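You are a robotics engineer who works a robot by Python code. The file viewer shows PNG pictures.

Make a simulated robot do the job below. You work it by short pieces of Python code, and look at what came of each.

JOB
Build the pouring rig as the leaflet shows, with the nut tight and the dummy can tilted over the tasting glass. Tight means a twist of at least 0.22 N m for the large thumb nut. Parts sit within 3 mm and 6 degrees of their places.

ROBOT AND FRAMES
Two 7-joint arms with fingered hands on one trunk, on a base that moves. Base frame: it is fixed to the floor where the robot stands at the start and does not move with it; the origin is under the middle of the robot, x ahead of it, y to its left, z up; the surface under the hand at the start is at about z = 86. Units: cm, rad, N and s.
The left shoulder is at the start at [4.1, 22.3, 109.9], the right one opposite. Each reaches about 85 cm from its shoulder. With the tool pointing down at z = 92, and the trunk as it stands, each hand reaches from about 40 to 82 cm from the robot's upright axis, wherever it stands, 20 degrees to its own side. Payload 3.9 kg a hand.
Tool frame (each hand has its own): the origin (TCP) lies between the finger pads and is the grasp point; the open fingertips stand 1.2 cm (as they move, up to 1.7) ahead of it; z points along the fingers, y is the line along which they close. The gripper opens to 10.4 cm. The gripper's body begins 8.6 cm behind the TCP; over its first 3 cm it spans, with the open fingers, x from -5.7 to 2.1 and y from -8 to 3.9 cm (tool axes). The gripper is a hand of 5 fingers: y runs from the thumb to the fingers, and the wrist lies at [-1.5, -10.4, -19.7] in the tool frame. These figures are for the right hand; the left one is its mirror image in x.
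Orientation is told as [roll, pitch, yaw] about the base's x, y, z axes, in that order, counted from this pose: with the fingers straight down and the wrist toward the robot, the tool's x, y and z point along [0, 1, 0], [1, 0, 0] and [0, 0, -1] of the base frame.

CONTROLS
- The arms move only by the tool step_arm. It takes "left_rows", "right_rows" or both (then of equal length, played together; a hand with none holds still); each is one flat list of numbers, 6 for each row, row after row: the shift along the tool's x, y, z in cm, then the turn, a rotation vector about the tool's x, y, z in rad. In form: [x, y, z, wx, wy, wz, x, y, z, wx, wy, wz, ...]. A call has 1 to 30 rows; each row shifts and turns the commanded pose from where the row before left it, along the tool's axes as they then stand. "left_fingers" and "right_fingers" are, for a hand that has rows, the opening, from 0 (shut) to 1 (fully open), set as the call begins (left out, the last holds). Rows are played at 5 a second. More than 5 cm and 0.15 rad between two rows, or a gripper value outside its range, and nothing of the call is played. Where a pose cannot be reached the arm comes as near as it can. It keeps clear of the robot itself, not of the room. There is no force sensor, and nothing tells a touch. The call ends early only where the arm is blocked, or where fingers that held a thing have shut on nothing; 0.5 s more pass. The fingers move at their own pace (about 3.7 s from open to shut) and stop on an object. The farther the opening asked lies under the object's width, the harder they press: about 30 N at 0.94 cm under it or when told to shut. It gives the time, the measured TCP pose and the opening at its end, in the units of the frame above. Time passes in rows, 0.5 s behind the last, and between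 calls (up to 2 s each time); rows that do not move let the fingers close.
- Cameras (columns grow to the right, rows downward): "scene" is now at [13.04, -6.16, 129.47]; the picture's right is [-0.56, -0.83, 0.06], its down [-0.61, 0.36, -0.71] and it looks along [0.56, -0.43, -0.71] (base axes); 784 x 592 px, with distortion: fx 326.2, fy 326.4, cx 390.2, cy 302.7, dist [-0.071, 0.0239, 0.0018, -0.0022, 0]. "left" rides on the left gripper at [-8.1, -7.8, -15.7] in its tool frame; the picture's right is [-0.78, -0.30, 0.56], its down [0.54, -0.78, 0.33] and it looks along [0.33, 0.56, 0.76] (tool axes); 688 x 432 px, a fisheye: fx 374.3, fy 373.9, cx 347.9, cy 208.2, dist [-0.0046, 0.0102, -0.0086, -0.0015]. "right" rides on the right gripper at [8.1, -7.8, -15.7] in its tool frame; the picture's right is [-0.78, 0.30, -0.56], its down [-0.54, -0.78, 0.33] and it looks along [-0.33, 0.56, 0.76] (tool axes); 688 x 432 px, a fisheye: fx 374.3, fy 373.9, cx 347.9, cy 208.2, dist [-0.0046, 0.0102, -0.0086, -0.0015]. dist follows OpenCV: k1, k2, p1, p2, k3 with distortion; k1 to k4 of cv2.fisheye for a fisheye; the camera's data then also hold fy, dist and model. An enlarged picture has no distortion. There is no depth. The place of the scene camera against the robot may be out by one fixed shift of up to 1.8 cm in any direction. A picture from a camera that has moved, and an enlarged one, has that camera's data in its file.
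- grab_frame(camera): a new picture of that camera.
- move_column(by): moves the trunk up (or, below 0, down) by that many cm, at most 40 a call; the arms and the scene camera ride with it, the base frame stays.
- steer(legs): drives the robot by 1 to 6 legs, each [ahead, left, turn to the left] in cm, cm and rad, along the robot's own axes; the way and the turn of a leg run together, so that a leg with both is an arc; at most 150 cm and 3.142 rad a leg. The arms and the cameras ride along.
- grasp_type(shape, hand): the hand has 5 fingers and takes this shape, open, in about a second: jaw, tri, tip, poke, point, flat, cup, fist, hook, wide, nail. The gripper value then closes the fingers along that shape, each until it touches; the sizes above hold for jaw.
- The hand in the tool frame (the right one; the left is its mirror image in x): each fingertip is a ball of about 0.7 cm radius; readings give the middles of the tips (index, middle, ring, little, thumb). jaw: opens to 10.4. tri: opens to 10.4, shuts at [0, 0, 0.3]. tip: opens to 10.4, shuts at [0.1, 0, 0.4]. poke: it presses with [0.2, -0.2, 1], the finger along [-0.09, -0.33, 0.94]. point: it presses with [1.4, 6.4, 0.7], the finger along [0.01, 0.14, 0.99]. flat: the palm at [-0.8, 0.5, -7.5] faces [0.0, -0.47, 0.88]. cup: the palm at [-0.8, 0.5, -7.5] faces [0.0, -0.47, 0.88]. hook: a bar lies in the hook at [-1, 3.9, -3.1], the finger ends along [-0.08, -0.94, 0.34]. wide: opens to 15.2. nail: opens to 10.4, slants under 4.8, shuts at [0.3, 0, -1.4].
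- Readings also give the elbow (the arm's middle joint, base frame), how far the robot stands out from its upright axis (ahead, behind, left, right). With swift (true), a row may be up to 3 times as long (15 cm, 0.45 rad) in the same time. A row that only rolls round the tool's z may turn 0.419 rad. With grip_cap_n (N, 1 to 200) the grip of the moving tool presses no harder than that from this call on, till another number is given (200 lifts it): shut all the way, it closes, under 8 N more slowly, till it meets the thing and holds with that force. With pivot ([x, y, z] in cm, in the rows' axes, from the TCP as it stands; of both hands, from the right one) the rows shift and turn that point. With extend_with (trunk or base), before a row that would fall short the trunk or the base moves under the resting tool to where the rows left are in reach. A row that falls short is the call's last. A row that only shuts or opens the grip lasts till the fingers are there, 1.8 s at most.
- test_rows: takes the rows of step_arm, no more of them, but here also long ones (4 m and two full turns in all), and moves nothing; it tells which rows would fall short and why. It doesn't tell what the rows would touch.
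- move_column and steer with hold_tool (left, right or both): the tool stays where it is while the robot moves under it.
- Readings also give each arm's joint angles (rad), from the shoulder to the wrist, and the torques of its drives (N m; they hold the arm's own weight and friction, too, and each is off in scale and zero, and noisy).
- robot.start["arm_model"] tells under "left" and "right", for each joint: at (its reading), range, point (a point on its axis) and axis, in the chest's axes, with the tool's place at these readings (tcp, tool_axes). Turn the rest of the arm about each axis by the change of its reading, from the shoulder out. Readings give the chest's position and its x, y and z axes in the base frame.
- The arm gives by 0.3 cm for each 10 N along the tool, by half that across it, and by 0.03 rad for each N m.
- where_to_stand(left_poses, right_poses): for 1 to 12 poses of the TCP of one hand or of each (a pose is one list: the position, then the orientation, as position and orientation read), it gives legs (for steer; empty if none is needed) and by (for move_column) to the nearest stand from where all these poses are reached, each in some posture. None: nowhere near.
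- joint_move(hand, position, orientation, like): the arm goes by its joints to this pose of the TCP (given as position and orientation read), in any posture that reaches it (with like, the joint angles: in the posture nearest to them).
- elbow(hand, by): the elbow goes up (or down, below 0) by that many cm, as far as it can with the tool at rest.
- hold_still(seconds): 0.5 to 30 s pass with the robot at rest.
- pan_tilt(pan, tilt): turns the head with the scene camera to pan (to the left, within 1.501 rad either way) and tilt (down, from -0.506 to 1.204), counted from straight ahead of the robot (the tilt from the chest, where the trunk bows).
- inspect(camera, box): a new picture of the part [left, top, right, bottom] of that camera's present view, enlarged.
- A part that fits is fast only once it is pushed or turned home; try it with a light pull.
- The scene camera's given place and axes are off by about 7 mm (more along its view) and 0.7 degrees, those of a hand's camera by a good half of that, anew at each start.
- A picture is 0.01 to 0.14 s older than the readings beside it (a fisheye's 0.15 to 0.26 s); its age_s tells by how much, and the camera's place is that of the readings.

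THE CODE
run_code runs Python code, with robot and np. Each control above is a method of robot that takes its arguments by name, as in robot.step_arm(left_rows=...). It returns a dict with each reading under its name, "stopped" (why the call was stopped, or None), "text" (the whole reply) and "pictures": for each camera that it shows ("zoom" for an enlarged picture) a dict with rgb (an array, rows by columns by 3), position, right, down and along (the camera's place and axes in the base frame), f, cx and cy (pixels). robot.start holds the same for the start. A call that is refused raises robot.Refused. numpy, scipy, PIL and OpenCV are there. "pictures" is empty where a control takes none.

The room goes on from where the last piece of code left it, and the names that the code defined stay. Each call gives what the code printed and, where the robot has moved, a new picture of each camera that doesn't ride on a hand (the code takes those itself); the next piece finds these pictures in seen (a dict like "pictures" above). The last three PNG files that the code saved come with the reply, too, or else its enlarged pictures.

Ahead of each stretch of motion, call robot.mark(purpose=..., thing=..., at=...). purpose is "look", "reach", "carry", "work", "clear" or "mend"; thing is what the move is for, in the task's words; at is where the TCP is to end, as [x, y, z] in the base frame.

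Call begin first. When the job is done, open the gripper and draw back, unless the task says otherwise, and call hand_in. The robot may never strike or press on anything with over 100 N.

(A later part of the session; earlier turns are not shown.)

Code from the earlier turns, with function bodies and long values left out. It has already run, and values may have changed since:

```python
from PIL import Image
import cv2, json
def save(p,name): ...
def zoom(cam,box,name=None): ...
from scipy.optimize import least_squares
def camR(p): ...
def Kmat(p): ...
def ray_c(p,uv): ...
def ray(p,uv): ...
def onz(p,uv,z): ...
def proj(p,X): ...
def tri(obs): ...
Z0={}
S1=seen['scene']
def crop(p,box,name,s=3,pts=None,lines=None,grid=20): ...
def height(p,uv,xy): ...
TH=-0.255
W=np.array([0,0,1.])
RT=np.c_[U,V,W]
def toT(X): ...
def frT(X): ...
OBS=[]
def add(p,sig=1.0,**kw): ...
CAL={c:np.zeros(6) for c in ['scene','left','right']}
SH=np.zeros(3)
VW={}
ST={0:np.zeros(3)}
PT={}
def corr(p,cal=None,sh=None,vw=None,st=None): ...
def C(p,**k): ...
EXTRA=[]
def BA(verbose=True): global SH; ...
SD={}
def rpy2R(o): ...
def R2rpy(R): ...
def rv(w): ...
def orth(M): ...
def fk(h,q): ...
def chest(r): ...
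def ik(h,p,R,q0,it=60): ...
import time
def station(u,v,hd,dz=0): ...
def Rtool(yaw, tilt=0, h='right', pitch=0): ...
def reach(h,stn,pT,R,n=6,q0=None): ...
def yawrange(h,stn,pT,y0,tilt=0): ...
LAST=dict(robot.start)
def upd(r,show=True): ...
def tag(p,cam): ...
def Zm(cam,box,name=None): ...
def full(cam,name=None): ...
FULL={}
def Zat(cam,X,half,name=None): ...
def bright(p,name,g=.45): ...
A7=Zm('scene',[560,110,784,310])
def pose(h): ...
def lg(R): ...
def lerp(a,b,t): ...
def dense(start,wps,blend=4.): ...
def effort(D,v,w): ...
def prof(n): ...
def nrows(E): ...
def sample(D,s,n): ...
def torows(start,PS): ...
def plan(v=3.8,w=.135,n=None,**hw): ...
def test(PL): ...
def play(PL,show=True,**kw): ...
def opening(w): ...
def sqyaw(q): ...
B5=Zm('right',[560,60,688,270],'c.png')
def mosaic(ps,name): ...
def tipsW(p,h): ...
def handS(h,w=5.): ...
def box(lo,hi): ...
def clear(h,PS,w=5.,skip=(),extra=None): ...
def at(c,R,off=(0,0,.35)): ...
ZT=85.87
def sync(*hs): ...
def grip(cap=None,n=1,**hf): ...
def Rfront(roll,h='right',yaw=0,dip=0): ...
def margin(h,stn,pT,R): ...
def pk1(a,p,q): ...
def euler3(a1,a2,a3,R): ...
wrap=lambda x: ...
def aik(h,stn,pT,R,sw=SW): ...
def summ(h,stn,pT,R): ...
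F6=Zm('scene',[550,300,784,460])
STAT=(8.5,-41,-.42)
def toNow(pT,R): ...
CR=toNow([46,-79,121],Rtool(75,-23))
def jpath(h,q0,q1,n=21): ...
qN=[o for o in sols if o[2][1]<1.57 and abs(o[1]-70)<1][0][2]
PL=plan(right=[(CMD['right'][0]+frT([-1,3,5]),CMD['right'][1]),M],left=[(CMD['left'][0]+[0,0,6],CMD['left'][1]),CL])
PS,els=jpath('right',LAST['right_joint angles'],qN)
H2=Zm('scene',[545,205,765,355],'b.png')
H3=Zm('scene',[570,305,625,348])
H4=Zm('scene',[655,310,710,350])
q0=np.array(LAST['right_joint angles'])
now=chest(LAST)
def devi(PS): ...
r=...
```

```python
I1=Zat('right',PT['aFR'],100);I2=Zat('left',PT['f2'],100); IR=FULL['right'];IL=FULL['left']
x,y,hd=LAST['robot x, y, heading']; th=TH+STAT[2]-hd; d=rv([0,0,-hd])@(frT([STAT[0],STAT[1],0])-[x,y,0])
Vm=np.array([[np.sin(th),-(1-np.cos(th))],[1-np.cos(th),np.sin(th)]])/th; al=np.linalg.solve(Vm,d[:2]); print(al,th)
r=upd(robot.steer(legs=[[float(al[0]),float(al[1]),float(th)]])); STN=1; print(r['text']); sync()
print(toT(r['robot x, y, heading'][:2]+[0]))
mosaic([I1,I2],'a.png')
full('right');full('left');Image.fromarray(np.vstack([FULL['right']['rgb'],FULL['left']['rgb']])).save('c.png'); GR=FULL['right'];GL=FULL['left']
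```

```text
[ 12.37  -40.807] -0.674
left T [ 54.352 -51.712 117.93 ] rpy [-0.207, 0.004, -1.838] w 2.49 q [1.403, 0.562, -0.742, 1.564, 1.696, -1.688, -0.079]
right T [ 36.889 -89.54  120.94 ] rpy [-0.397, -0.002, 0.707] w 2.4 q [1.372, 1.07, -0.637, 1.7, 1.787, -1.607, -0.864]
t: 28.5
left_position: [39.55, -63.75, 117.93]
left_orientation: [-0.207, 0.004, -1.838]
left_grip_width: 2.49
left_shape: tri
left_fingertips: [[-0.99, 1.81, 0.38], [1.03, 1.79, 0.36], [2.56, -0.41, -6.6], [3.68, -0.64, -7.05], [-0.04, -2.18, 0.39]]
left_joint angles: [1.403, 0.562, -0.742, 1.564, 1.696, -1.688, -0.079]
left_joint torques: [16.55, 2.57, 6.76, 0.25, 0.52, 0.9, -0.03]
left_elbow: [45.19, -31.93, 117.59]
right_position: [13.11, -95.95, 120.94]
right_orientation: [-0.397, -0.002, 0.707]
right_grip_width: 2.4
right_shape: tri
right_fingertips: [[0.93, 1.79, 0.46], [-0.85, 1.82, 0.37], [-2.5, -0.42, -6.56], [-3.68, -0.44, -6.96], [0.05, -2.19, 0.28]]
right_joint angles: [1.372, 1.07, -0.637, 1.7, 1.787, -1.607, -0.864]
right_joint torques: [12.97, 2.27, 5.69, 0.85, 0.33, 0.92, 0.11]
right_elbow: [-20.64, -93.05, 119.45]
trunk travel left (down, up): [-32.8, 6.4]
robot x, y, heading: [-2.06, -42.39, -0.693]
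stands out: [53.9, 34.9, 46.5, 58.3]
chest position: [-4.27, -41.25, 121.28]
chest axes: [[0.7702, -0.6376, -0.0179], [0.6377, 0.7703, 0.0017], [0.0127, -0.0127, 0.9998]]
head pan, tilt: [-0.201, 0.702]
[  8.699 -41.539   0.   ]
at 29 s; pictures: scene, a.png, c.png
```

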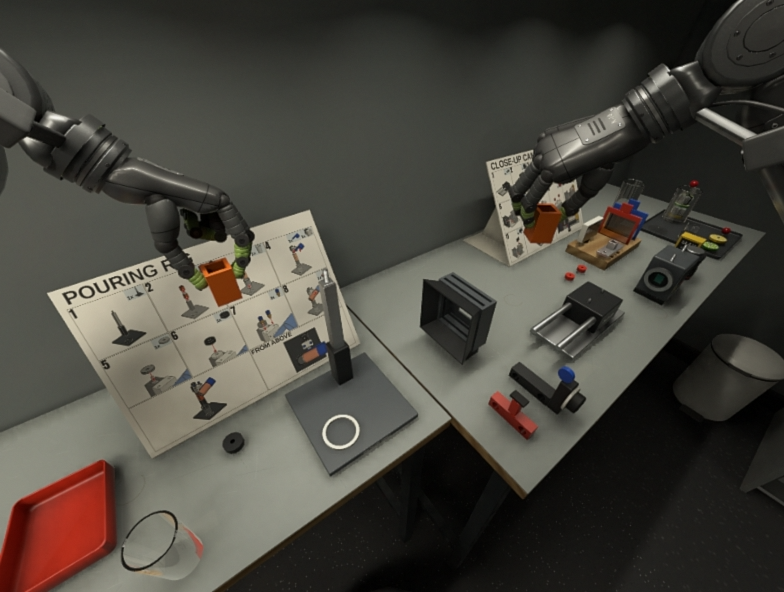

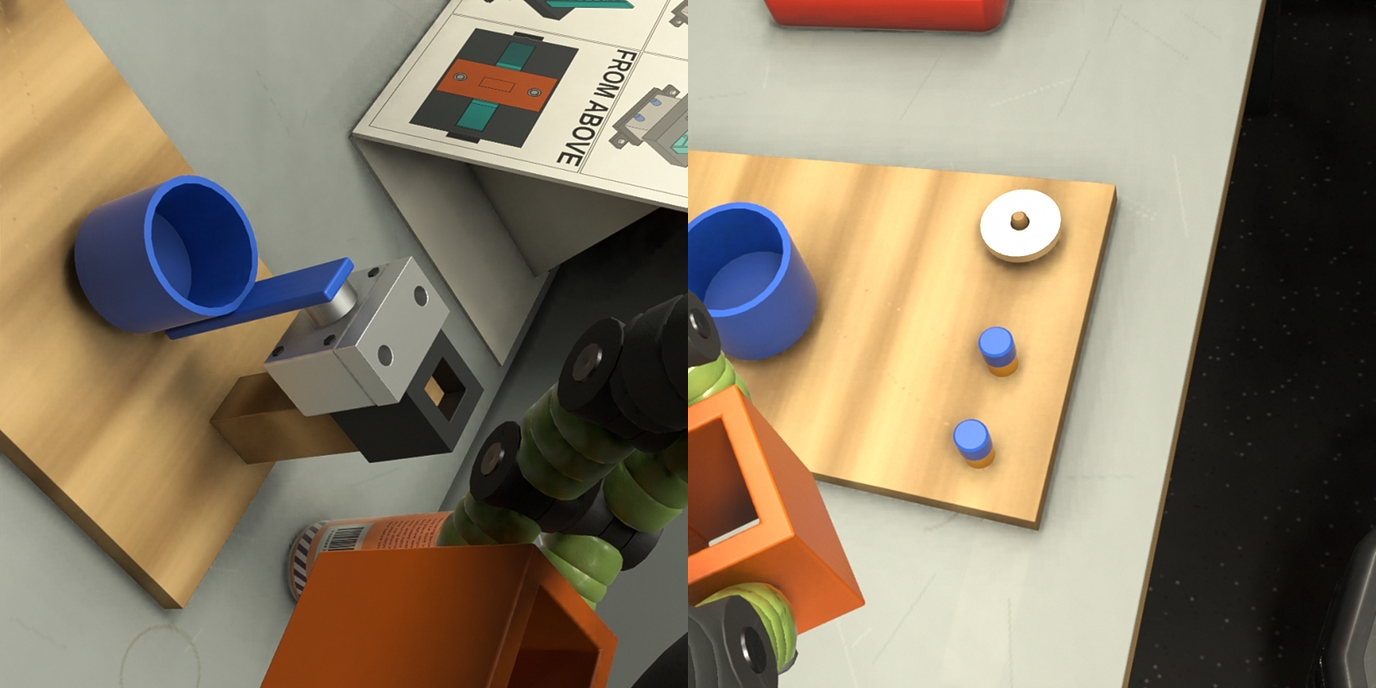

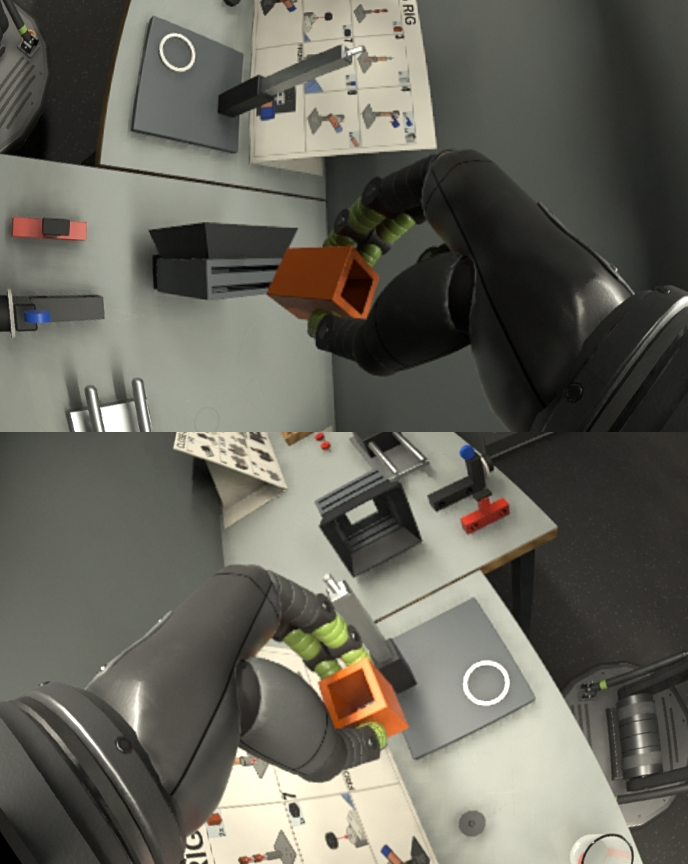

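```python
add(I1,aHL=(421,296),aHR=(385.5,355.5),aFL=(411.5,257),aBL=(448,313),aBR=(397.5,403),aFR=(356,347),kBL=(484,389),kBR=(450.5,453),bBR=(182,608))
add(I2,bFL=(1036-688,524),bFR=(1115-688,184),wpeg=(1019-688,216.5),f1=(971-688,436),f2=(996-688,342))
top=frT([54.2,-65,111])
J1=Zat('scene',top,40,'a.png');J2=Zat('right',top,40,'b.png');J3=Zat('left',top,40,'c.png')
J4=Zm('scene',[205,335,430,480]);J5=Zm('right',[115,0,290,165]);J6=Zm('left',[370,155,550,335]);J7=Zm('left',[440,355,505,420])
J8=Zm('scene',[45,240,255,460]);J9=Zm('scene',[190,205,375,390]);J10=Zm('right',[245,0,440,170]);J11=Zm('left',[200,290,440,432])
```

```text
at 29 s; pictures: a.png, b.png, c.png
```

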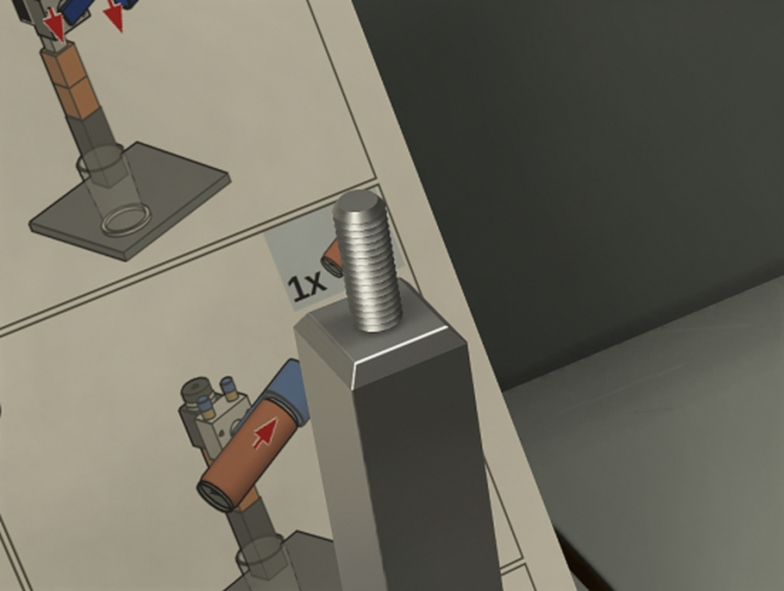

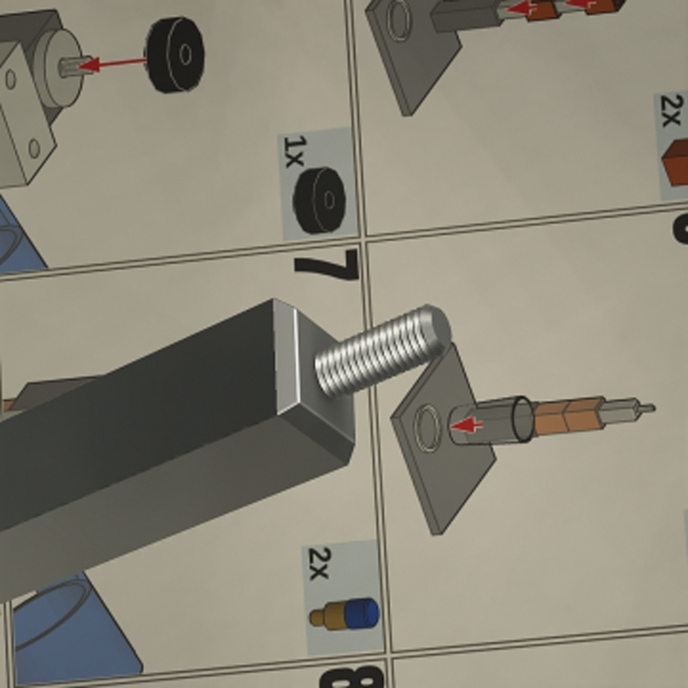

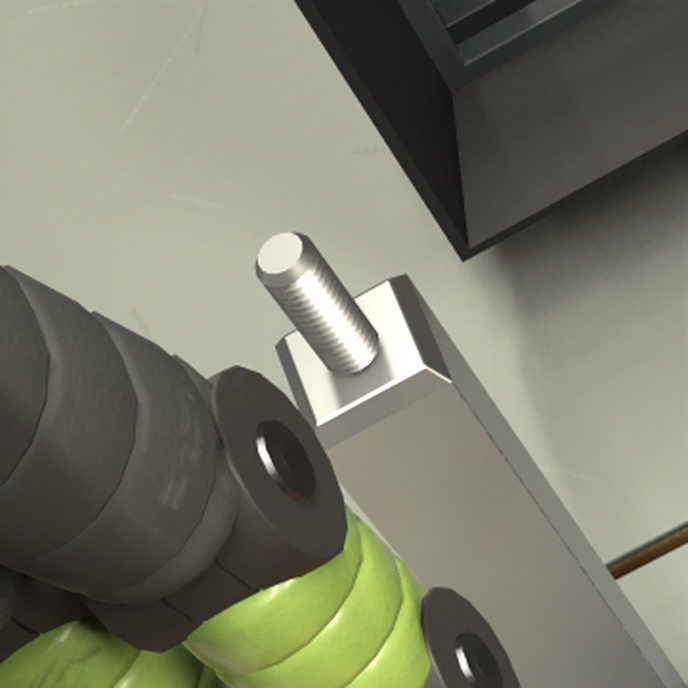

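```python
save(J4,'a.png');save(J5,'b.png');mosaic([J6,J7],'c.png')
```

```text
at 29 s; pictures: a.png, b.png, c.png
```

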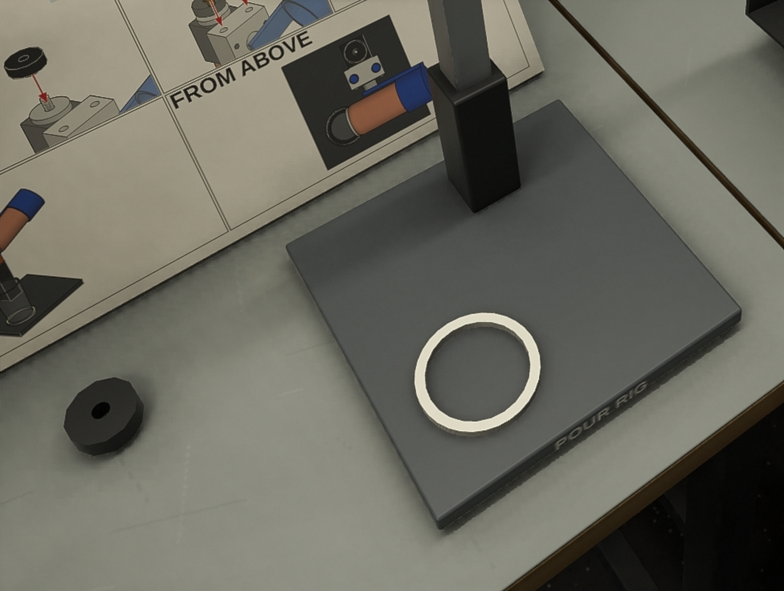

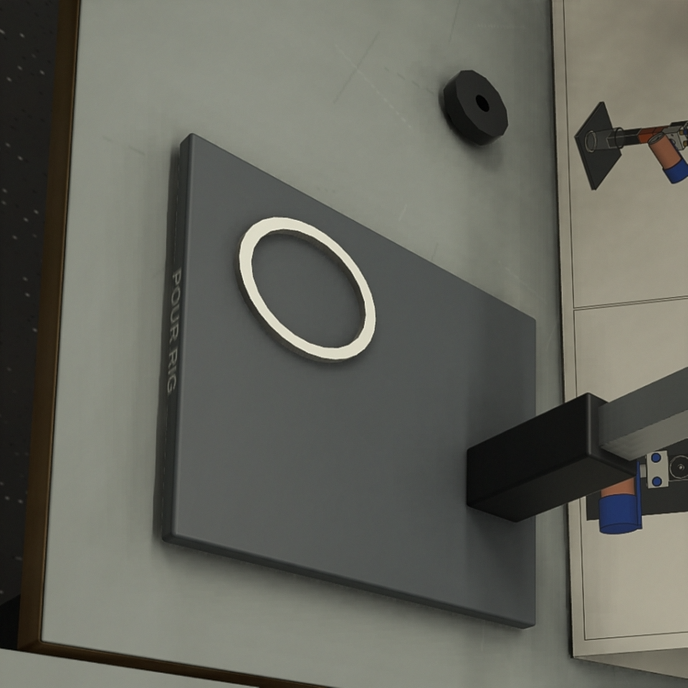

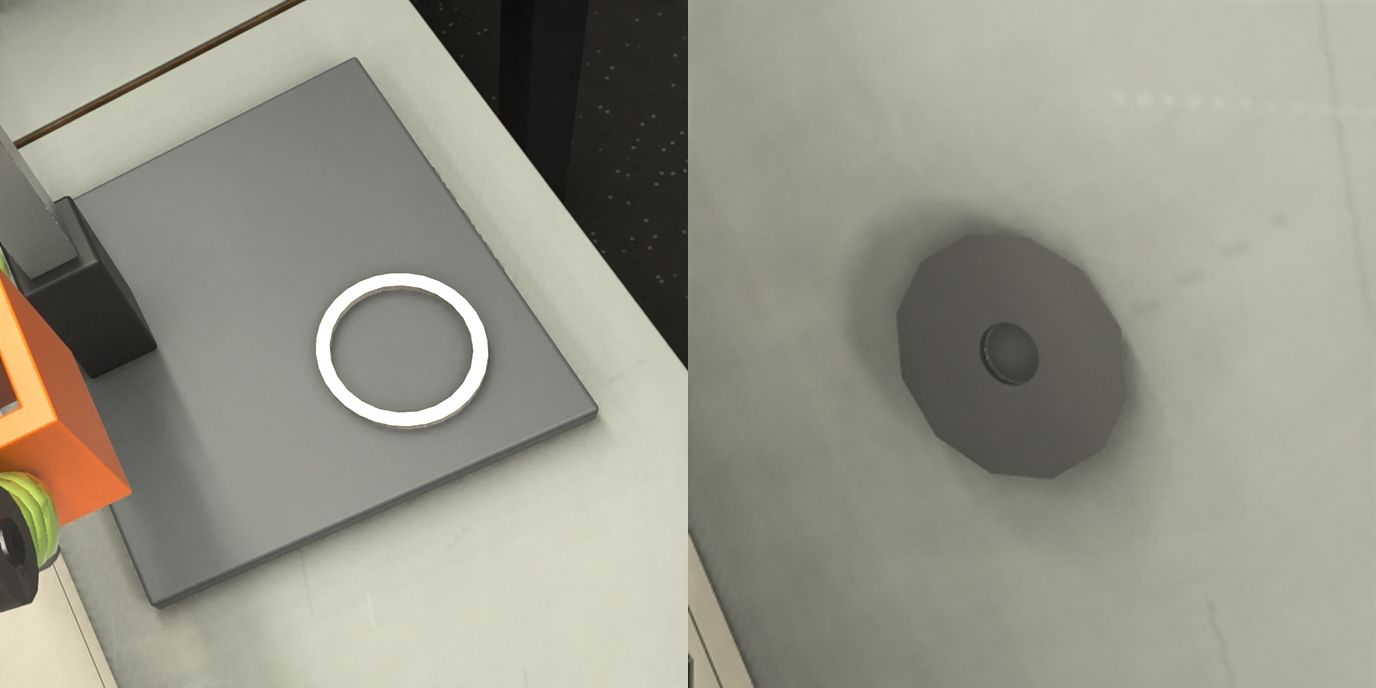

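```python
def C(p,**k):
    o,R=corr(p,st=ST.get(p['st']),**k); q={a:b for a,b in p.items() if a!='_R'}; q.update(position=o,right=R[:,0],down=R[:,1],along=R[:,2]); return q
add(J1,1.5,stud=(359,201),pFL=(353,389),pFLt=(356.5,364),pFR=(467,345),pFRt=(448,326),pBL=(295,328),pBLt=(309.5,312.5))
add(J2,1.5,stud=(439,327.5),pFL=(274,298.5),pFLt=(295.5,306),pFR=(276.5,415),pFRt=(299,402),pBR=(347.5,464),pBRt=(354.5,441))
add(J3,1.5,stud=(280.5,253),pFL=(452,381.5),pFLt=(424,367.5),pFR=(408,275),pFRt=(388,279),pBLt=(317,425),pBRt=(284.5,337))
add(J4,nut=(100.5,410),ring=(478,372),plFL=(440,521),plFR=(740,311),plBR=(558,100),plBL=(287,247))
add(J5,nut=(482.5,102.5),ring=(308,288),plFL=(192,135),plFR=(175,537),plBR=(535,624),plBL=(535,320))
add(J6,ring=(402,349.5),plFL=(596,407),plFR=(355,58),plBL=(155,602)); add(J7,2,nut=(1009.5-688,353))
add(Z0['s_base'],plFL=(361,524),plBL=(48,228),plFR=(730,432)); add(B5,plFL=(542,620),plBL=(140,376),plBR=(237,231),plFR=(567,408)); add(F6,plFL=(536,485),plBL=(346,225))
OBS[:]=[(n,p,uv,2.5) if n[:2] in('pl','ft') or n in('ring','glass','can') else (n,p,uv,s) for n,p,uv,s in OBS]
STREF=1; ST[1]=np.zeros(3); BA(False)
# leaflet plane
o,_=tri([(C(Z0['s_sp1']),(685.5,219.5)),(C(Z0['r_glass']),(496,35))]); b,_=tri([(C(J4),(529,67)),(C(J5),(584,639))]); t,_=tri([(C(Z0['s_leaf']),(131,129)),(C(Z0['r_leaf']),(381,121))])
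ex=(b-o)/np.linalg.norm(b-o); ey=t-o-ex*((t-o)@ex); ey/=np.linalg.norm(ey); print(toT(o),toT(b),toT(t)); LF=(o,ex,ey)
PPC=25; gx,gy=np.meshgrid(np.arange(-1,40,1/PPC),np.arange(29,-1,-1/PPC)); LG=o+gx[...,None]*ex+gy[...,None]*ey
def pinproj(c,X):
    Y=(X-c['position'])@camR(c); return Y[...,:2]/Y[...,2:]*c['f']+[c['cx'],c['cy']]
def rect(p):
    uv=pinproj(C(p),LG).astype(np.float32); g=cv2.cvtColor(p['rgb'],cv2.COLOR_RGB2GRAY).astype(np.float32)
    return cv2.GaussianBlur(cv2.remap(g,uv[...,0],uv[...,1],cv2.INTER_LINEAR),(0,0),1.2),uv
REF,_=rect(H2); cs=cv2.goodFeaturesToTrack(REF,60,.02,75,blockSize=13).reshape(-1,2).astype(int); cs=[c for c in cs if 45<c[0]<REF.shape[1]-60 and 45<c[1]<REF.shape[0]-45 and not(c[0]<130 and c[1]<230)]
def leafobs(p,sig=1.):
    im,uv=rect(p); n=0; have={o[0] for o in OBS if o[1]['view']==p['view']}
    for k,(x,y) in enumerate(cs):
        T=REF[y-22:y+23,x-22:x+23]; Wd=im[y-42:y+43,x-42:x+43]
        if 'lf%d'%k in have or im[y-26:y+27,x-26:x+27].min()<2: continue
        m=cv2.matchTemplate(Wd,T,cv2.TM_CCOEFF_NORMED); j,i=np.unravel_index(m.argmax(),m.shape)
        if m[j,i]<.95 or min(i,j)<1 or max(i,j)>39: continue
        dx=.5*(m[j,i-1]-m[j,i+1])/(m[j,i-1]-2*m[j,i]+m[j,i+1]); dy=.5*(m[j-1,i]-m[j+1,i])/(m[j-1,i]-2*m[j,i]+m[j+1,i])
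        X=LG[y,x]+(i-20+dx)/PPC*LF[1]-(j-20+dy)/PPC*LF[2]; add(p,sig*max(.7,p['f']/1500),**{'lf%d'%k:pinproj(C(p),X)}); n+=1
    return n
print(len(cs),[leafobs(p) for p in (H2,Z0['s_leaf'],Z0['r_leaf'],Z0['s1_base'],A7,B5,F6,J8,J9,J10,J11)])
t0=time.time();BA();print(time.time()-t0)
for n in ['stud','pFL','pFR','pBL','pFLt','pFRt','pBRt','pBLt','ring','nut','plFL','plFR','plBR','plBL','bFRb','aHL','aHR']: print(n,toT(PT[n]),SD[n])
```

```text
cost 152.3897977383545 n 310
scene [ 0.174 -0.092  1.132] [ 9.905 -3.793  9.103] sd [0.126 0.306 0.257] [1.299 1.536 1.339]
left [-0.265  0.336 -0.516] [-6.794  7.903 -1.162] sd [0.092 0.075 0.111] [1.414 1.763 1.693]
right [ 0.021 -0.465  0.105] [-0.41   5.333 -0.   ] sd [0.085 0.075 0.111] [2.01  1.666 1.529]
SH [-0.307 -0.372 -0.892] [0.144 0.153 0.395] ST {0: array([ 0.014,  0.125, -0.002]), 1: array([0., 0., 0.])}
[ 59.803 -31.859  86.952] [ 60.509 -71.981  86.998] [ 72.896 -31.624 109.67 ]
39 [39, 34, 12, 20, 35, 12, 18, 28, 7, 25, 15]
cost 170.44810681628738 n 683
scene [ 0.222 -0.065  1.177] [ 9.677 -3.572  9.276] sd [0.077 0.293 0.24 ] [1.042 1.181 1.158]
left [-0.242  0.28  -0.606] [-6.098  6.588 -1.075] sd [0.077 0.064 0.096] [1.304 1.503 1.502]
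right [ 0.002 -0.471  0.051] [-0.549  7.143  0.008] sd [0.066 0.049 0.096] [1.42  1.151 1.344]
SH [-0.249 -0.346 -0.777] [0.119 0.112 0.374] ST {0: array([-0.006,  0.015, -0.002]), 1: array([0., 0., 0.])}
l0 rms 0.83 [-0.038  0.054 -0.041] [-2.271 -0.029  1.011] []
l_10 rms 0.98 [-0.001 -0.02   0.01 ] [ 1.349 -0.071  0.379] []
l_11 rms 0.41 [ 0.     0.042 -0.016] [-1.542 -0.394 -1.18 ] []
l_4 rms 0.63 [ 0.046 -0.064  0.042] [2.109 1.31  0.044] []
l_5 rms 0.78 [-0.011 -0.007 -0.006] [-0.192 -0.222 -0.35 ] []
r0 rms 0.66 [ 0.008 -0.04   0.   ] [ 1.502 -0.07  -0.166] []
r_10 rms 0.74 [ 0.03   0.023 -0.003] [-1.711  2.121 -0.427] []
r_11 rms 0.38 [-0.022 -0.021 -0.021] [ 1.031 -0.223  0.389] []
r_4 rms 0.47 [-0.007  0.019  0.03 ] [-0.509 -0.822  0.267] []
r_5 rms 0.15 [-0.008  0.011 -0.006] [-0.362 -0.364 -0.062] []
s0 rms 0.47 [ 0.005  0.017 -0.007] [ 0.053 -0.152 -0.294] []
s10 rms 0.34 [ 0.001 -0.002  0.008] [ 0.268  0.76  -0.599] []
s_11 rms 0.38 [ 0.04  -0.029  0.038] [0.866 2.976 0.416] []
s_3 rms 0.37 [-0.005  0.01  -0.035] [-0.084 -0.798  0.032] []
s_4 rms 0.51 [-0.012 -0.005  0.003] [ 0.362 -1.221 -0.201] []
s_5 rms 0.72 [-0.009  0.003  0.012] [-0.486 -1.237  0.66 ] []
s_8 rms 0.45 [-0.019  0.001 -0.009] [-0.295 -0.233  0.09 ] []
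s_9 rms 0.12 [-0.001  0.006 -0.001] [-0.343 -0.22   0.222] []
1.8349242210388184
stud [ 54.18  -64.994 112.938] [0.063 0.058 0.093]
pFL [ 53.205 -64.    110.457] [0.063 0.057 0.094]
pFR [ 53.175 -65.954 110.421] [0.063 0.057 0.094]
pBL [ 55.137 -64.007 110.433] [0.071 0.071 0.096]
pFLt [ 53.402 -64.183 110.731] [0.063 0.058 0.094]
pFRt [ 53.388 -65.774 110.733] [0.064 0.057 0.094]
pBRt [ 54.938 -65.775 110.744] [0.065 0.06  0.095]
pBLt [ 54.976 -64.216 110.733] [0.065 0.064 0.099]
ring [ 44.188 -58.771  87.895] [0.088 0.095 0.135]
nut [ 53.655 -43.157  87.553] [0.084 0.078 0.106]
plFL [ 39.429 -53.919  87.3  ] [0.089 0.094 0.138]
plFR [ 39.201 -71.673  87.214] [0.09  0.101 0.148]
plBR [ 56.933 -71.875  87.3  ] [0.149 0.13  0.189]
plBL [ 57.155 -54.141  87.294] [0.102 0.105 0.144]
bFRb [41.015 -4.682 85.977] [0.144 0.107 0.11 ]
aHL [ 62.211   6.325 100.575] [0.173 0.12  0.11 ]
aHR [ 62.146   2.542 100.58 ] [0.166 0.117 0.108]
at 29 s; pictures: none, as the robot has not moved
```

```python
ZT=86.0
def gline(a,b,n=12):
    a=np.array(a,float);b=np.array(b,float);t=np.linspace(.1,.9,n)[:,None]; return np.c_[a+(b-a)*t,np.tile((b-a)/np.linalg.norm(b-a),(n,1))]
def gbox(lo,hi,cam,n=12,skip=()):
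    B=np.array([lo,hi],float); out=[]
    for k in range(3):
        i,j=[a for a in range(3) if a!=k]
        for si in (0,1):
            for sj in (0,1):
                vi=(cam[i]>B[1,i]) if si else (cam[i]<B[0,i]); vj=(cam[j]>B[1,j]) if sj else (cam[j]<B[0,j])
                if vi or vj:
                    a=np.zeros(3);a[i]=B[si,i];a[j]=B[sj,j];b=a.copy();a[k]=B[0,k];b[k]=B[1,k]; out.append(gline(a,b,n))
    return out
def gsq(h,z,n=8,c=(0,0)):
    P=[(c[0]+a*h,c[1]+b*h,z) for a,b in ((1,1),(1,-1),(-1,-1),(-1,1))]; return [gline(P[i-1],P[i],n) for i in range(4)]
def gcirc(r,z,a0=0,a1=2*np.pi,n=36,c=(0,0)):
    a=a0+(a1-a0)*(np.arange(n)+.5)/n; return [np.c_[c[0]+r*np.cos(a),c[1]+r*np.sin(a),np.full(n,z),-np.sin(a),np.cos(a),np.zeros(n)]]
def gcyl(r,z0,z1,cam,r0=None,top=True,bot=True,n=12,c=(0,0)):
    r0=r if r0 is None else r0; az=np.arctan2(cam[1]-c[1],cam[0]-c[0]); out=[]
    dh=np.hypot(cam[0]-c[0],cam[1]-c[1]); rc=r0+(r-r0)*(cam[2]-z0)/(z1-z0); da=np.arccos(np.clip(rc/dh,-1,1))
    for s in (1,-1):
        e=np.array([np.cos(az+s*da),np.sin(az+s*da)]); out.append(gline(np.r_[c+r0*e,z0],np.r_[c+r*e,z1],n))
    if top: out+=gcirc(r,z1,c=c) if cam[2]>z1 and top is True else gcirc(r,z1,az-da,az+da,18,c)
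    if bot: out+=gcirc(r0,z0,az-da,az+da,18,c)
    return out
def efit(geo,p0,R0_,pics,sh0=(),shs=(),ps=1.,rs=.2,ranges=(.35,.25,.15,.08,.05),name=None,thr=3.,mask=None,quiet=False,half=None):
    sh0=np.array(sh0,float); x=np.zeros(6+len(sh0)); cs_=[p if p.get('done') else C(p) for p in pics]; Rs=[camR(c) for c in cs_]
    ims=[cv2.GaussianBlur(np.sqrt(c['rgb'].astype(np.float32))*16,(0,0),1.0) for c in cs_]
    sg=np.r_[np.ones(3)*ps,np.ones(3)*rs,shs]
    def po(x): return p0+frT(x[:3]),rv(frT(x[3:6]))@R0_
    def pj(k,X): Y=(X-cs_[k]['position'])@Rs[k]; return Y[:,:2]/Y[:,2:]*cs_[k]['f']+[cs_[k]['cx'],cs_[k]['cy']]
    for rg in ranges:
        p,R=po(x); D=[]
        for k,c in enumerate(cs_):
            cam=R.T@(c['position']-p); G=np.vstack(geo(sh0+x[6:],cam)); X=p+G[:,:3]@R.T; u=pj(k,X); t=pj(k,X+.01*G[:,3:]@R.T)-u; t/=np.linalg.norm(t,axis=1)[:,None]; n=np.c_[-t[:,1],t[:,0]]
            ppc=c['f']/np.linalg.norm(cam); L=max(3,int(rg*ppc)); s=np.arange(-L-2,L+3); M=(u[:,None]+n[:,None]*s[None,:,None]).astype(np.float32)
            v=sum(cv2.remap(ims[k],(M[...,0]+o*t[:,:1]).astype(np.float32),(M[...,1]+o*t[:,1:]).astype(np.float32),cv2.INTER_LINEAR,borderMode=cv2.BORDER_REPLICATE) for o in (-2,0,2))/3
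            g=np.linalg.norm(v[:,2:]-v[:,:-2],axis=2)/2; gm=g[:,1:-1]; sc=np.sqrt(gm)*(gm>=g[:,2:])*(gm>=g[:,:-2])*np.exp(-.5*(s[2:-2]/L)**2); j=sc.argmax(1); I=np.arange(len(j))
            a,b,cc=g[I,j],g[I,j+1],g[I,j+2]; off=s[2:-2][j]+np.clip(.5*(a-cc)/(a-2*b+cc-1e-9),-.5,.5); q=u+n*off[:,None]; H,Wd=c['rgb'].shape[:2]
            ok=(b>thr)&(sc[I,j]>0)&(q[:,0]>2)&(q[:,1]>2)&(q[:,0]<Wd-3)&(q[:,1]<H-3)
            if mask is not None: ok&=mask(c['rgb'])[np.clip(q[:,1].astype(int),0,H-1),np.clip(q[:,0].astype(int),0,Wd-1)]
            D.append((cam,ok,q[ok],n[ok],max(1.,L/5)))
        def res(x,raw=False):
            p,R=po(x); out=[]
            for k,(cam,ok,q,n,s_) in enumerate(D):
                G=np.vstack(geo(sh0+x[6:],cam)); e=((pj(k,p+G[ok,:3]@R.T)-q)*n).sum(1)
                out.append(e if raw else np.sign(e)*np.sqrt(np.log1p((e/s_)**2)))
            return out if raw else np.concatenate(out+[x/sg])
        sol=least_squares(res,x,x_scale=np.minimum(sg,.1),max_nfev=20); x=sol.x
    p,R=po(x); E=res(x,True); sd=np.sqrt(np.diag(np.linalg.inv(sol.jac.T@sol.jac)))
    if not quiet: print('fit T',toT(p),'axis z',toT(R[:,2]),'yaw %.2f'%np.degrees(np.arctan2(*toT(R[:,0])[[1,0]])),'shape',sh0+x[6:],'sd',sd[:6],'inl',[(int((np.abs(e)<1.5).sum()),len(d[1])) for e,d in zip(E,D)])
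    if name:
        outs=[]
        for k,c in enumerate(cs_):
            im=c['rgb'].copy(); G=np.vstack(geo(sh0+x[6:],D[k][0])); u=pj(k,p+G[:,:3]@R.T); good=np.zeros(len(u),bool); good[np.where(D[k][1])[0][np.abs(E[k])<1.5]]=True
            for a,g_ in zip(u,good):
                if np.abs(a).max()<5000: cv2.circle(im,(int(round(a[0])),int(round(a[1]))),1,(0,255,255) if g_ else (255,0,255),-1)
            outs.append(im)
        mosaic(outs,name)
    return p,R,sh0+x[6:]
def gsleeve(s,cam): return gbox([-s[0],-s[0],-s[1]],[s[0],s[0],0],cam)+gsq(s[2],0)
def morange(im):
    f=im.astype(float); return cv2.dilate(((f[...,0]>1.45*f[...,1])&(f[...,0]>25)).astype(np.uint8),np.ones((7,7)))>0
SLV=[1.475,4.45,1.04]
def inhand(h,p,R): a,A=pose(h); return A.T@(p-a),A.T@R
def held(h,ih,P=None): a,A=P or pose(h); return a+A@ih[0],A@ih[1]
def toolfor(ih,p,R): A=R@ih[1].T; return np.array(p)-A@ih[0],A
IH={}
for h,t,d in (('right',-23,1.3),('left',12,1.25)):
    A=Rtool(0,t,h); IH[h]=(np.array([0,-.2,.35])+A.T@[0,0,d],A.T@RT)
K1=Zat('right',held('right',IH['right'])[0]-[0,0,2],75);K2=Zat('scene',held('right',IH['right'])[0]-[0,0,2],55)
K3=Zat('left',held('left',IH['left'])[0]-[0,0,2],75);K4=Zat('scene',held('left',IH['left'])[0]-[0,0,2],55)
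for h,pp,n in (('right',[K1,K2],'a.png'),('left',[K3,K4],'b.png')):
    p,R,s=efit(gsleeve,*held(h,IH[h]),pp,SLV,[.03,.06,.03],name=n,mask=morange); IH[h]=inhand(h,p,R); print(IH[h][0])
    efit(gsleeve,p,R,pp[:1],SLV,[.001,.03,.01],mask=morange)
```

```text
fit T [ 36.675 -89.518 122.128] axis z [-0.021 -0.006  1.   ] yaw 55.16 shape [1.471 4.435 1.034] sd [0.004 0.003 0.003 0.001 0.001 0.002] inl [(112, 140), (112, 140)]
[-0.286 -0.101 -1.169]
fit T [ 36.765 -89.526 122.068] axis z [-0.021 -0.006  1.   ] yaw 54.92 shape [1.475 4.445 1.042] sd [0.023 0.004 0.015 0.001 0.002 0.002] inl [(113, 140)]
fit T [ 54.261 -51.537 118.992] axis z [ 0.003 -0.007  1.   ] yaw -91.45 shape [1.494 4.446 1.042] sd [0.003 0.003 0.004 0.001 0.001 0.001] inl [(43, 140), (136, 140)]
[-0.309 -0.178 -1.02 ]
fit T [ 54.236 -51.348 119.073] axis z [ 0.007 -0.014  1.   ] yaw -90.17 shape [1.475 4.454 1.044] sd [0.007 0.013 0.026 0.002 0.001 0.002] inl [(106, 140)]
at 29 s; pictures: a.png, b.png
```

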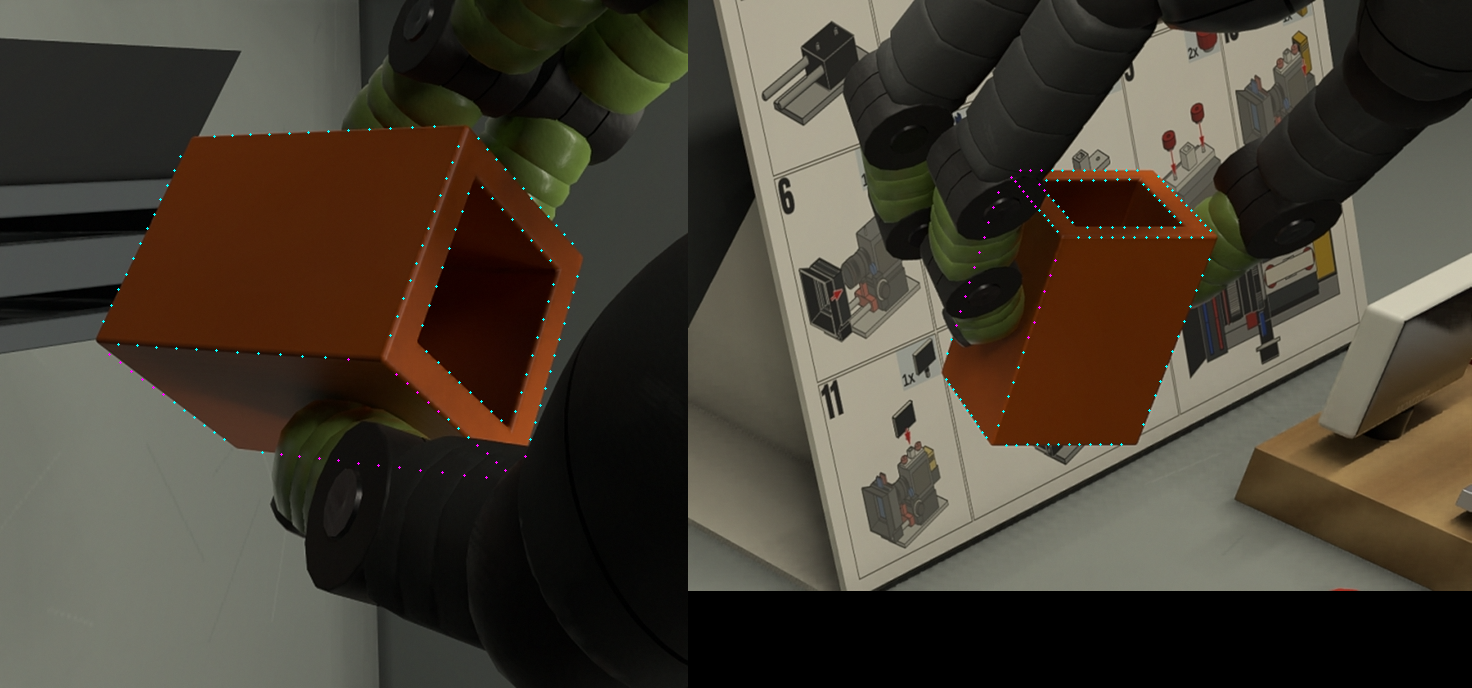

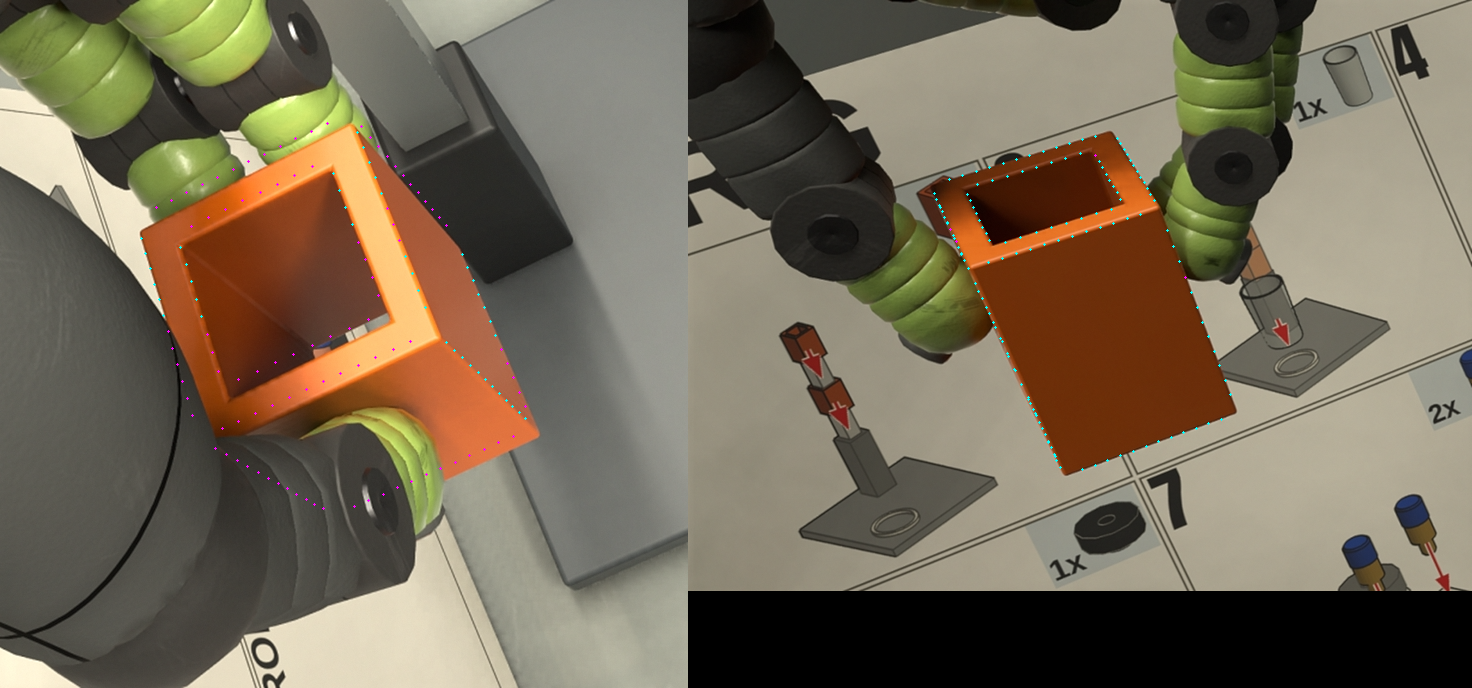

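```python
def tie(nm,geo,p,R,pics,pts,sh=(),shs=(),sig=1.,**k):
    for pc in pics:
        a,A,s=efit(geo,p,R,[pc],sh,shs,**k); u=proj(C(pc),a+np.array(pts,float)@A.T).reshape(-1,2)
        add(pc,sig*max(1,pc['f']/2000),**{nm+str(i):x for i,x in enumerate(u)})
SP=[(1.475,1.475,0),(-1.475,-1.475,0),(0,0,-4.45)]
tie('hs11r',gsleeve,*held('right',IH['right']),[K1,K2],SP,SLV,[.001,.02,.01],mask=morange)
tie('hs11l',gsleeve,*held('left',IH['left']),[K3,K4],SP,SLV,[.001,.02,.01],mask=morange)
import inspect as _i
BA()
for n in PT:
    if n[:2]=='hs' or n in('stud','pFLt','pFRt','pBRt','pBLt'): print(n,toT(PT[n]))
for k in 'rl': print(np.linalg.norm(PT['hs11%s0'%k]-PT['hs11%s1'%k])/2**1.5)
```

```text
fit T [ 36.768 -89.526 122.067] axis z [-0.021 -0.006  1.   ] yaw 54.91 shape [1.475 4.446 1.042] sd [0.021 0.003 0.014 0.001 0.002 0.002] inl [(114, 140)]
fit T [ 36.653 -89.466 122.152] axis z [-0.019 -0.003  1.   ] yaw 54.64 shape [1.475 4.442 1.031] sd [0.038 0.08  0.036 0.003 0.002 0.004] inl [(113, 140)]
fit T [ 54.235 -51.347 119.074] axis z [ 0.007 -0.014  1.   ] yaw -90.17 shape [1.475 4.452 1.044] sd [0.007 0.012 0.025 0.002 0.001 0.002] inl [(104, 140)]
fit T [ 53.869 -51.516 119.218] axis z [-0.    -0.008  1.   ] yaw -91.16 shape [1.475 4.412 1.03 ] sd [0.058 0.004 0.033 0.001 0.003 0.002] inl [(131, 140)]
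cost 195.84362148957064 n 689
scene [ 0.189 -0.144  1.103] [10.34  -3.051  9.67 ] sd [0.076 0.291 0.238] [1.024 1.172 1.152]
left [-0.324  0.256 -0.558] [-7.768  8.048 -0.711] sd [0.074 0.063 0.095] [1.233 1.459 1.501]
right [-0.008 -0.474  0.05 ] [-0.747  7.216  0.397] sd [0.065 0.049 0.096] [1.417 1.123 1.339]
SH [-0.294 -0.3   -0.913] [0.118 0.111 0.371] ST {0: array([ 0.043,  0.019, -0.001]), 1: array([0., 0., 0.])}
l0 rms 0.84 [-0.035  0.044 -0.038] [-1.327 -0.205  1.143] []
l_10 rms 0.90 [-0.001 -0.021  0.008] [ 1.448 -0.008  0.349] []
l_11 rms 0.64 [-0.013  0.021 -0.006] [-2.914 -0.318 -1.557] []
l_4 rms 0.65 [ 0.052 -0.048  0.035] [2.583 1.374 0.402] []
l_5 rms 0.75 [-0.008  0.008 -0.009] [-0.489 -0.118 -0.402] []
r0 rms 0.65 [ 0.004 -0.039 -0.002] [ 1.379 -0.192 -0.178] []
r_10 rms 0.74 [ 0.031  0.023 -0.002] [-1.656  2.25  -0.411] []
r_11 rms 0.36 [-0.013 -0.021 -0.023] [ 1.019 -0.01   0.256] []
r_4 rms 0.49 [-0.011  0.022  0.033] [-0.563 -0.952  0.374] []
r_5 rms 0.15 [-0.012  0.007 -0.006] [-0.247 -0.447 -0.004] []
s0 rms 0.47 [ 0.009  0.01  -0.005] [-0.215 -0.229 -0.177] []
s10 rms 0.33 [0.001 0.001 0.007] [-0.14   0.756 -0.411] []
s_11 rms 0.70 [ 0.024 -0.016  0.02 ] [1.522 3.074 0.03 ] []
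s_3 rms 0.37 [ 0.004  0.006 -0.027] [-0.071 -0.885  0.087] []
s_4 rms 0.53 [-0.011 -0.005  0.002] [ 0.326 -1.155 -0.168] []
s_5 rms 0.71 [-0.007  0.001  0.015] [-0.476 -1.176  0.816] []
s_8 rms 0.46 [-0.019 -0.004 -0.005] [-0.289 -0.243  0.022] []
s_9 rms 0.16 [ 0.001  0.006 -0.001] [-0.293 -0.25   0.141] []
stud [ 54.246 -64.961 112.917]
pFLt [ 53.466 -64.15  110.708]
pFRt [ 53.457 -65.741 110.707]
pBLt [ 55.041 -64.181 110.715]
pBRt [ 55.006 -65.745 110.72 ]
hs11r0 [ 36.363 -87.474 122.109]
hs11r1 [ 37.039 -91.562 122.125]
hs11r2 [ 36.793 -89.493 117.68 ]
hs11l0 [ 55.828 -52.955 118.884]
hs11l1 [ 52.852 -49.948 118.986]
hs11l2 [ 54.309 -51.39  114.44 ]
1.4649317511835107
1.4961570077410844
at 29 s; pictures: none, as the robot has not moved
```

```python
FK={c:0. for c in CAL}; SHW=np.zeros(3); VS=np.array([.04]*3+[.0015]*3)
def C(p,**k):
    o,R=corr(p,st=ST.get(p['st']),**k); q={a:b for a,b in p.items() if a!='_R'}
    if p['cam']=='scene': o=o+SHW
    q.update(position=o,right=R[:,0],down=R[:,1],along=R[:,2],f=p['f']*(1+FK[p['cam']]))
    if 'fy' in p: q['fy']=p['fy']*(1+FK[p['cam']])
    return q
def BA(verbose=False,fs=.004,ws=.001):
    global SH,SHW
    from scipy.sparse import lil_matrix
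    cnt={}
    for n,p,uv,s in OBS: cnt.setdefault(n,set()).add(p['view'])
    names=[n for n in cnt if len(cnt[n])>1]; ni={n:i for i,n in enumerate(names)}; ob=[o for o in OBS if o[0] in ni]
    views=sorted({o[1]['view'] for o in ob}); sts=sorted({o[1]['st'] for o in ob}-{STREF})
    for n in names:
        if n not in PT: PT[n]=tri([(C(p),uv) for m,p,uv,s in ob if m==n])[0]
    cams=['scene','left','right']
    x0=np.concatenate([CAL[c] for c in cams]+[SH,[FK[c] for c in cams],SHW]+[VW.get(v,np.zeros(6)) for v in views]+[ST.get(s,np.zeros(3)) for s in sts]+[PT[n] for n in names])
    iv=27; ist=iv+6*len(views); ip=ist+3*len(sts); G={}
    for n,p,uv,s in ob: G.setdefault(p['view'],[]).append((ni[n],p,ray_c(p,uv)[0],s/p['f']))
    G={v:(g[0][1],np.array([a[0] for a in g]),np.array([a[2] for a in g]),np.array([a[3] for a in g])) for v,g in G.items()}
    def res(x,parts=False):
        P=x[ip:].reshape(-1,3); out=[]
        for k,v in enumerate(views):
            p,idx,d,s=G[v]; ci=cams.index(p['cam']); e=x[6*ci:6*ci+6]+x[iv+6*k:iv+6*k+6]
            R=p['_R'] if '_R' in p else p.setdefault('_R',camR(p)); o=p['position']+R@e[:3]; R=R@rv(e[3:])
            if ci==0: o=o+rv([0,0,p['hd']])@x[18:21]+x[24:27]
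            if p['st']!=STREF: st=x[ist+3*sts.index(p['st']):][:3]; Q=rv([0,0,st[2]]); o=Q@o+[st[0],st[1],0]; R=Q@R
            c=(P[idx]-o)@R; c[:,:2]*=1+x[21+ci]; c/=np.linalg.norm(c,axis=1)[:,None]; out.append(((c-d)/s[:,None]).ravel())
        if parts: return out
        o_=np.concatenate(out); out=[o_/np.sqrt(np.sqrt(1+(o_/2.5)**2))]
        out+= [x[0:3]/.5,x[3:6]/.008,x[6:9]/.3,x[9:12]/.005,x[12:15]/.3,x[15:18]/.005,x[18:21]/.8,x[21:24]/fs,x[24:27]/ws]
        out+= [(x[iv:ist].reshape(-1,6)/VS).ravel(),(x[ist:ip].reshape(-1,3)/np.array([.5,.5,.01])).ravel()]
        D=dict(zip(names,P))
        for e in EXTRA: out.append(np.ravel(e(D)))
        return np.concatenate(out)
    sol=least_squares(res,x0,x_scale='jac',max_nfev=12); x=sol.x
    sd=np.sqrt(np.diag(np.linalg.inv(sol.jac.T@sol.jac)))
    for i,c in enumerate(cams): CAL[c]=x[6*i:6*i+6]; FK[c]=x[21+i]
    SH=x[18:21];SHW=x[24:27]
    for k,v in enumerate(views): VW[v]=x[iv+6*k:iv+6*k+6]
    for k,s in enumerate(sts): ST[s]=x[ist+3*k:ist+3*k+3]
    for k,n in enumerate(names): PT[n]=x[ip+3*k:ip+3*k+3]; SD[n]=sd[ip+3*k:ip+3*k+3]
    print('cost %.1f'%(2*sol.cost),'n',2*len(ob)-3*len(names),'F',x[21:24]*1000,sd[21:24]*1000,'SH',SH,SHW,'ST',ST[0])
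    for i,c in enumerate(cams): print(' ',c,CAL[c][:3],CAL[c][3:]*1000,'sd',sd[6*i:6*i+3])
    for v,o in zip(views,res(x,True)):
        e=np.linalg.norm(o.reshape(-1,3),axis=1); bad=[(names[i],round(float(a),1)) for i,a in zip(G[v][1],e) if a>3]
        if verbose or bad: print(v,'rms %.2f'%np.sqrt((e**2).mean()),VW[v][:3],VW[v][3:]*1000,bad[:8])
BA(False,.0001,.8); print(toT(PT['stud'])); BA(True); print(toT(PT['stud']))
for k in 'rl': print(np.linalg.norm(PT['hs11%s0'%k]-PT['hs11%s1'%k])/2**1.5)
```

```text
cost 190.1 n 689 F [ 0.008 -0.003 -0.003] [0.1 0.1 0.1] SH [-0.075 -0.119 -0.595] [-0.298 -0.117 -0.595] ST [ 0.08  -0.052 -0.001]
  scene [ 0.178 -0.344  0.952] [10.721 -2.791 10.122] sd [0.078 0.312 0.259]
  left [-0.366  0.266 -0.53 ] [-7.984  8.582 -0.152] sd [0.078 0.065 0.096]
  right [-0.023 -0.454  0.058] [-0.783  7.301  0.886] sd [0.067 0.05  0.096]
s_11 rms 0.72 [0.001 0.004 0.004] [ 0.984  2.167 -0.218] [('hs11l0', 3.1)]
[ 54.276 -65.011 112.897]
cost 194.4 n 689 F [ 1.651 -1.457 -0.392] [1.663 2.4   1.965] SH [-0.299 -0.284 -0.907] [-0. -0. -0.] ST [ 0.054  0.036 -0.001]
  scene [ 0.202 -0.15   1.014] [10.327 -2.982  9.685] sd [0.077 0.292 0.254]
  left [-0.32   0.264 -0.53 ] [-7.494  7.882 -0.645] sd [0.075 0.064 0.111]
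  right [ 0.001 -0.484  0.053] [-1.019  7.085  0.392] sd [0.066 0.051 0.119]
l0 rms 0.84 [-0.035  0.043 -0.036] [-1.319 -0.227  1.213] []
l_10 rms 0.93 [-0.002 -0.021  0.01 ] [ 1.412 -0.082  0.334] []
l_11 rms 0.63 [-0.012  0.024 -0.004] [-2.816 -0.339 -1.549] []
l_4 rms 0.63 [ 0.051 -0.049  0.031] [2.515 1.433 0.347] []
l_5 rms 0.75 [-0.007  0.007 -0.01 ] [-0.466 -0.077 -0.402] []
r0 rms 0.65 [ 0.005 -0.037  0.   ] [ 1.363 -0.157 -0.21 ] []
r_10 rms 0.73 [ 0.032  0.023 -0.002] [-1.648  2.267 -0.385] []
r_11 rms 0.37 [-0.013 -0.023 -0.024] [ 0.991 -0.009  0.334] []
r_4 rms 0.48 [-0.013  0.021  0.033] [-0.525 -1.012  0.306] []
r_5 rms 0.15 [-0.011  0.008 -0.006] [-0.273 -0.451 -0.01 ] []
s0 rms 0.48 [0.006 0.012 0.005] [-0.12  -0.134 -0.177] []
s10 rms 0.33 [0.002 0.001 0.004] [-0.046  0.584 -0.455] []
s_11 rms 0.71 [ 0.027 -0.018  0.022] [1.42  2.964 0.04 ] []
s_3 rms 0.36 [ 0.006  0.006 -0.026] [-0.135 -0.92   0.119] []
s_4 rms 0.52 [-0.011 -0.005  0.002] [ 0.347 -1.136 -0.182] []
s_5 rms 0.71 [-0.007  0.002  0.014] [-0.474 -1.158  0.754] []
s_8 rms 0.46 [-0.022 -0.004 -0.013] [-0.309 -0.156  0.075] []
s_9 rms 0.16 [ 0.001  0.006 -0.002] [-0.321 -0.149  0.167] []
[ 54.244 -64.959 112.926]
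1.4639010700449369
1.4954594404802275
at 29 s; pictures: none, as the robot has not moved
```

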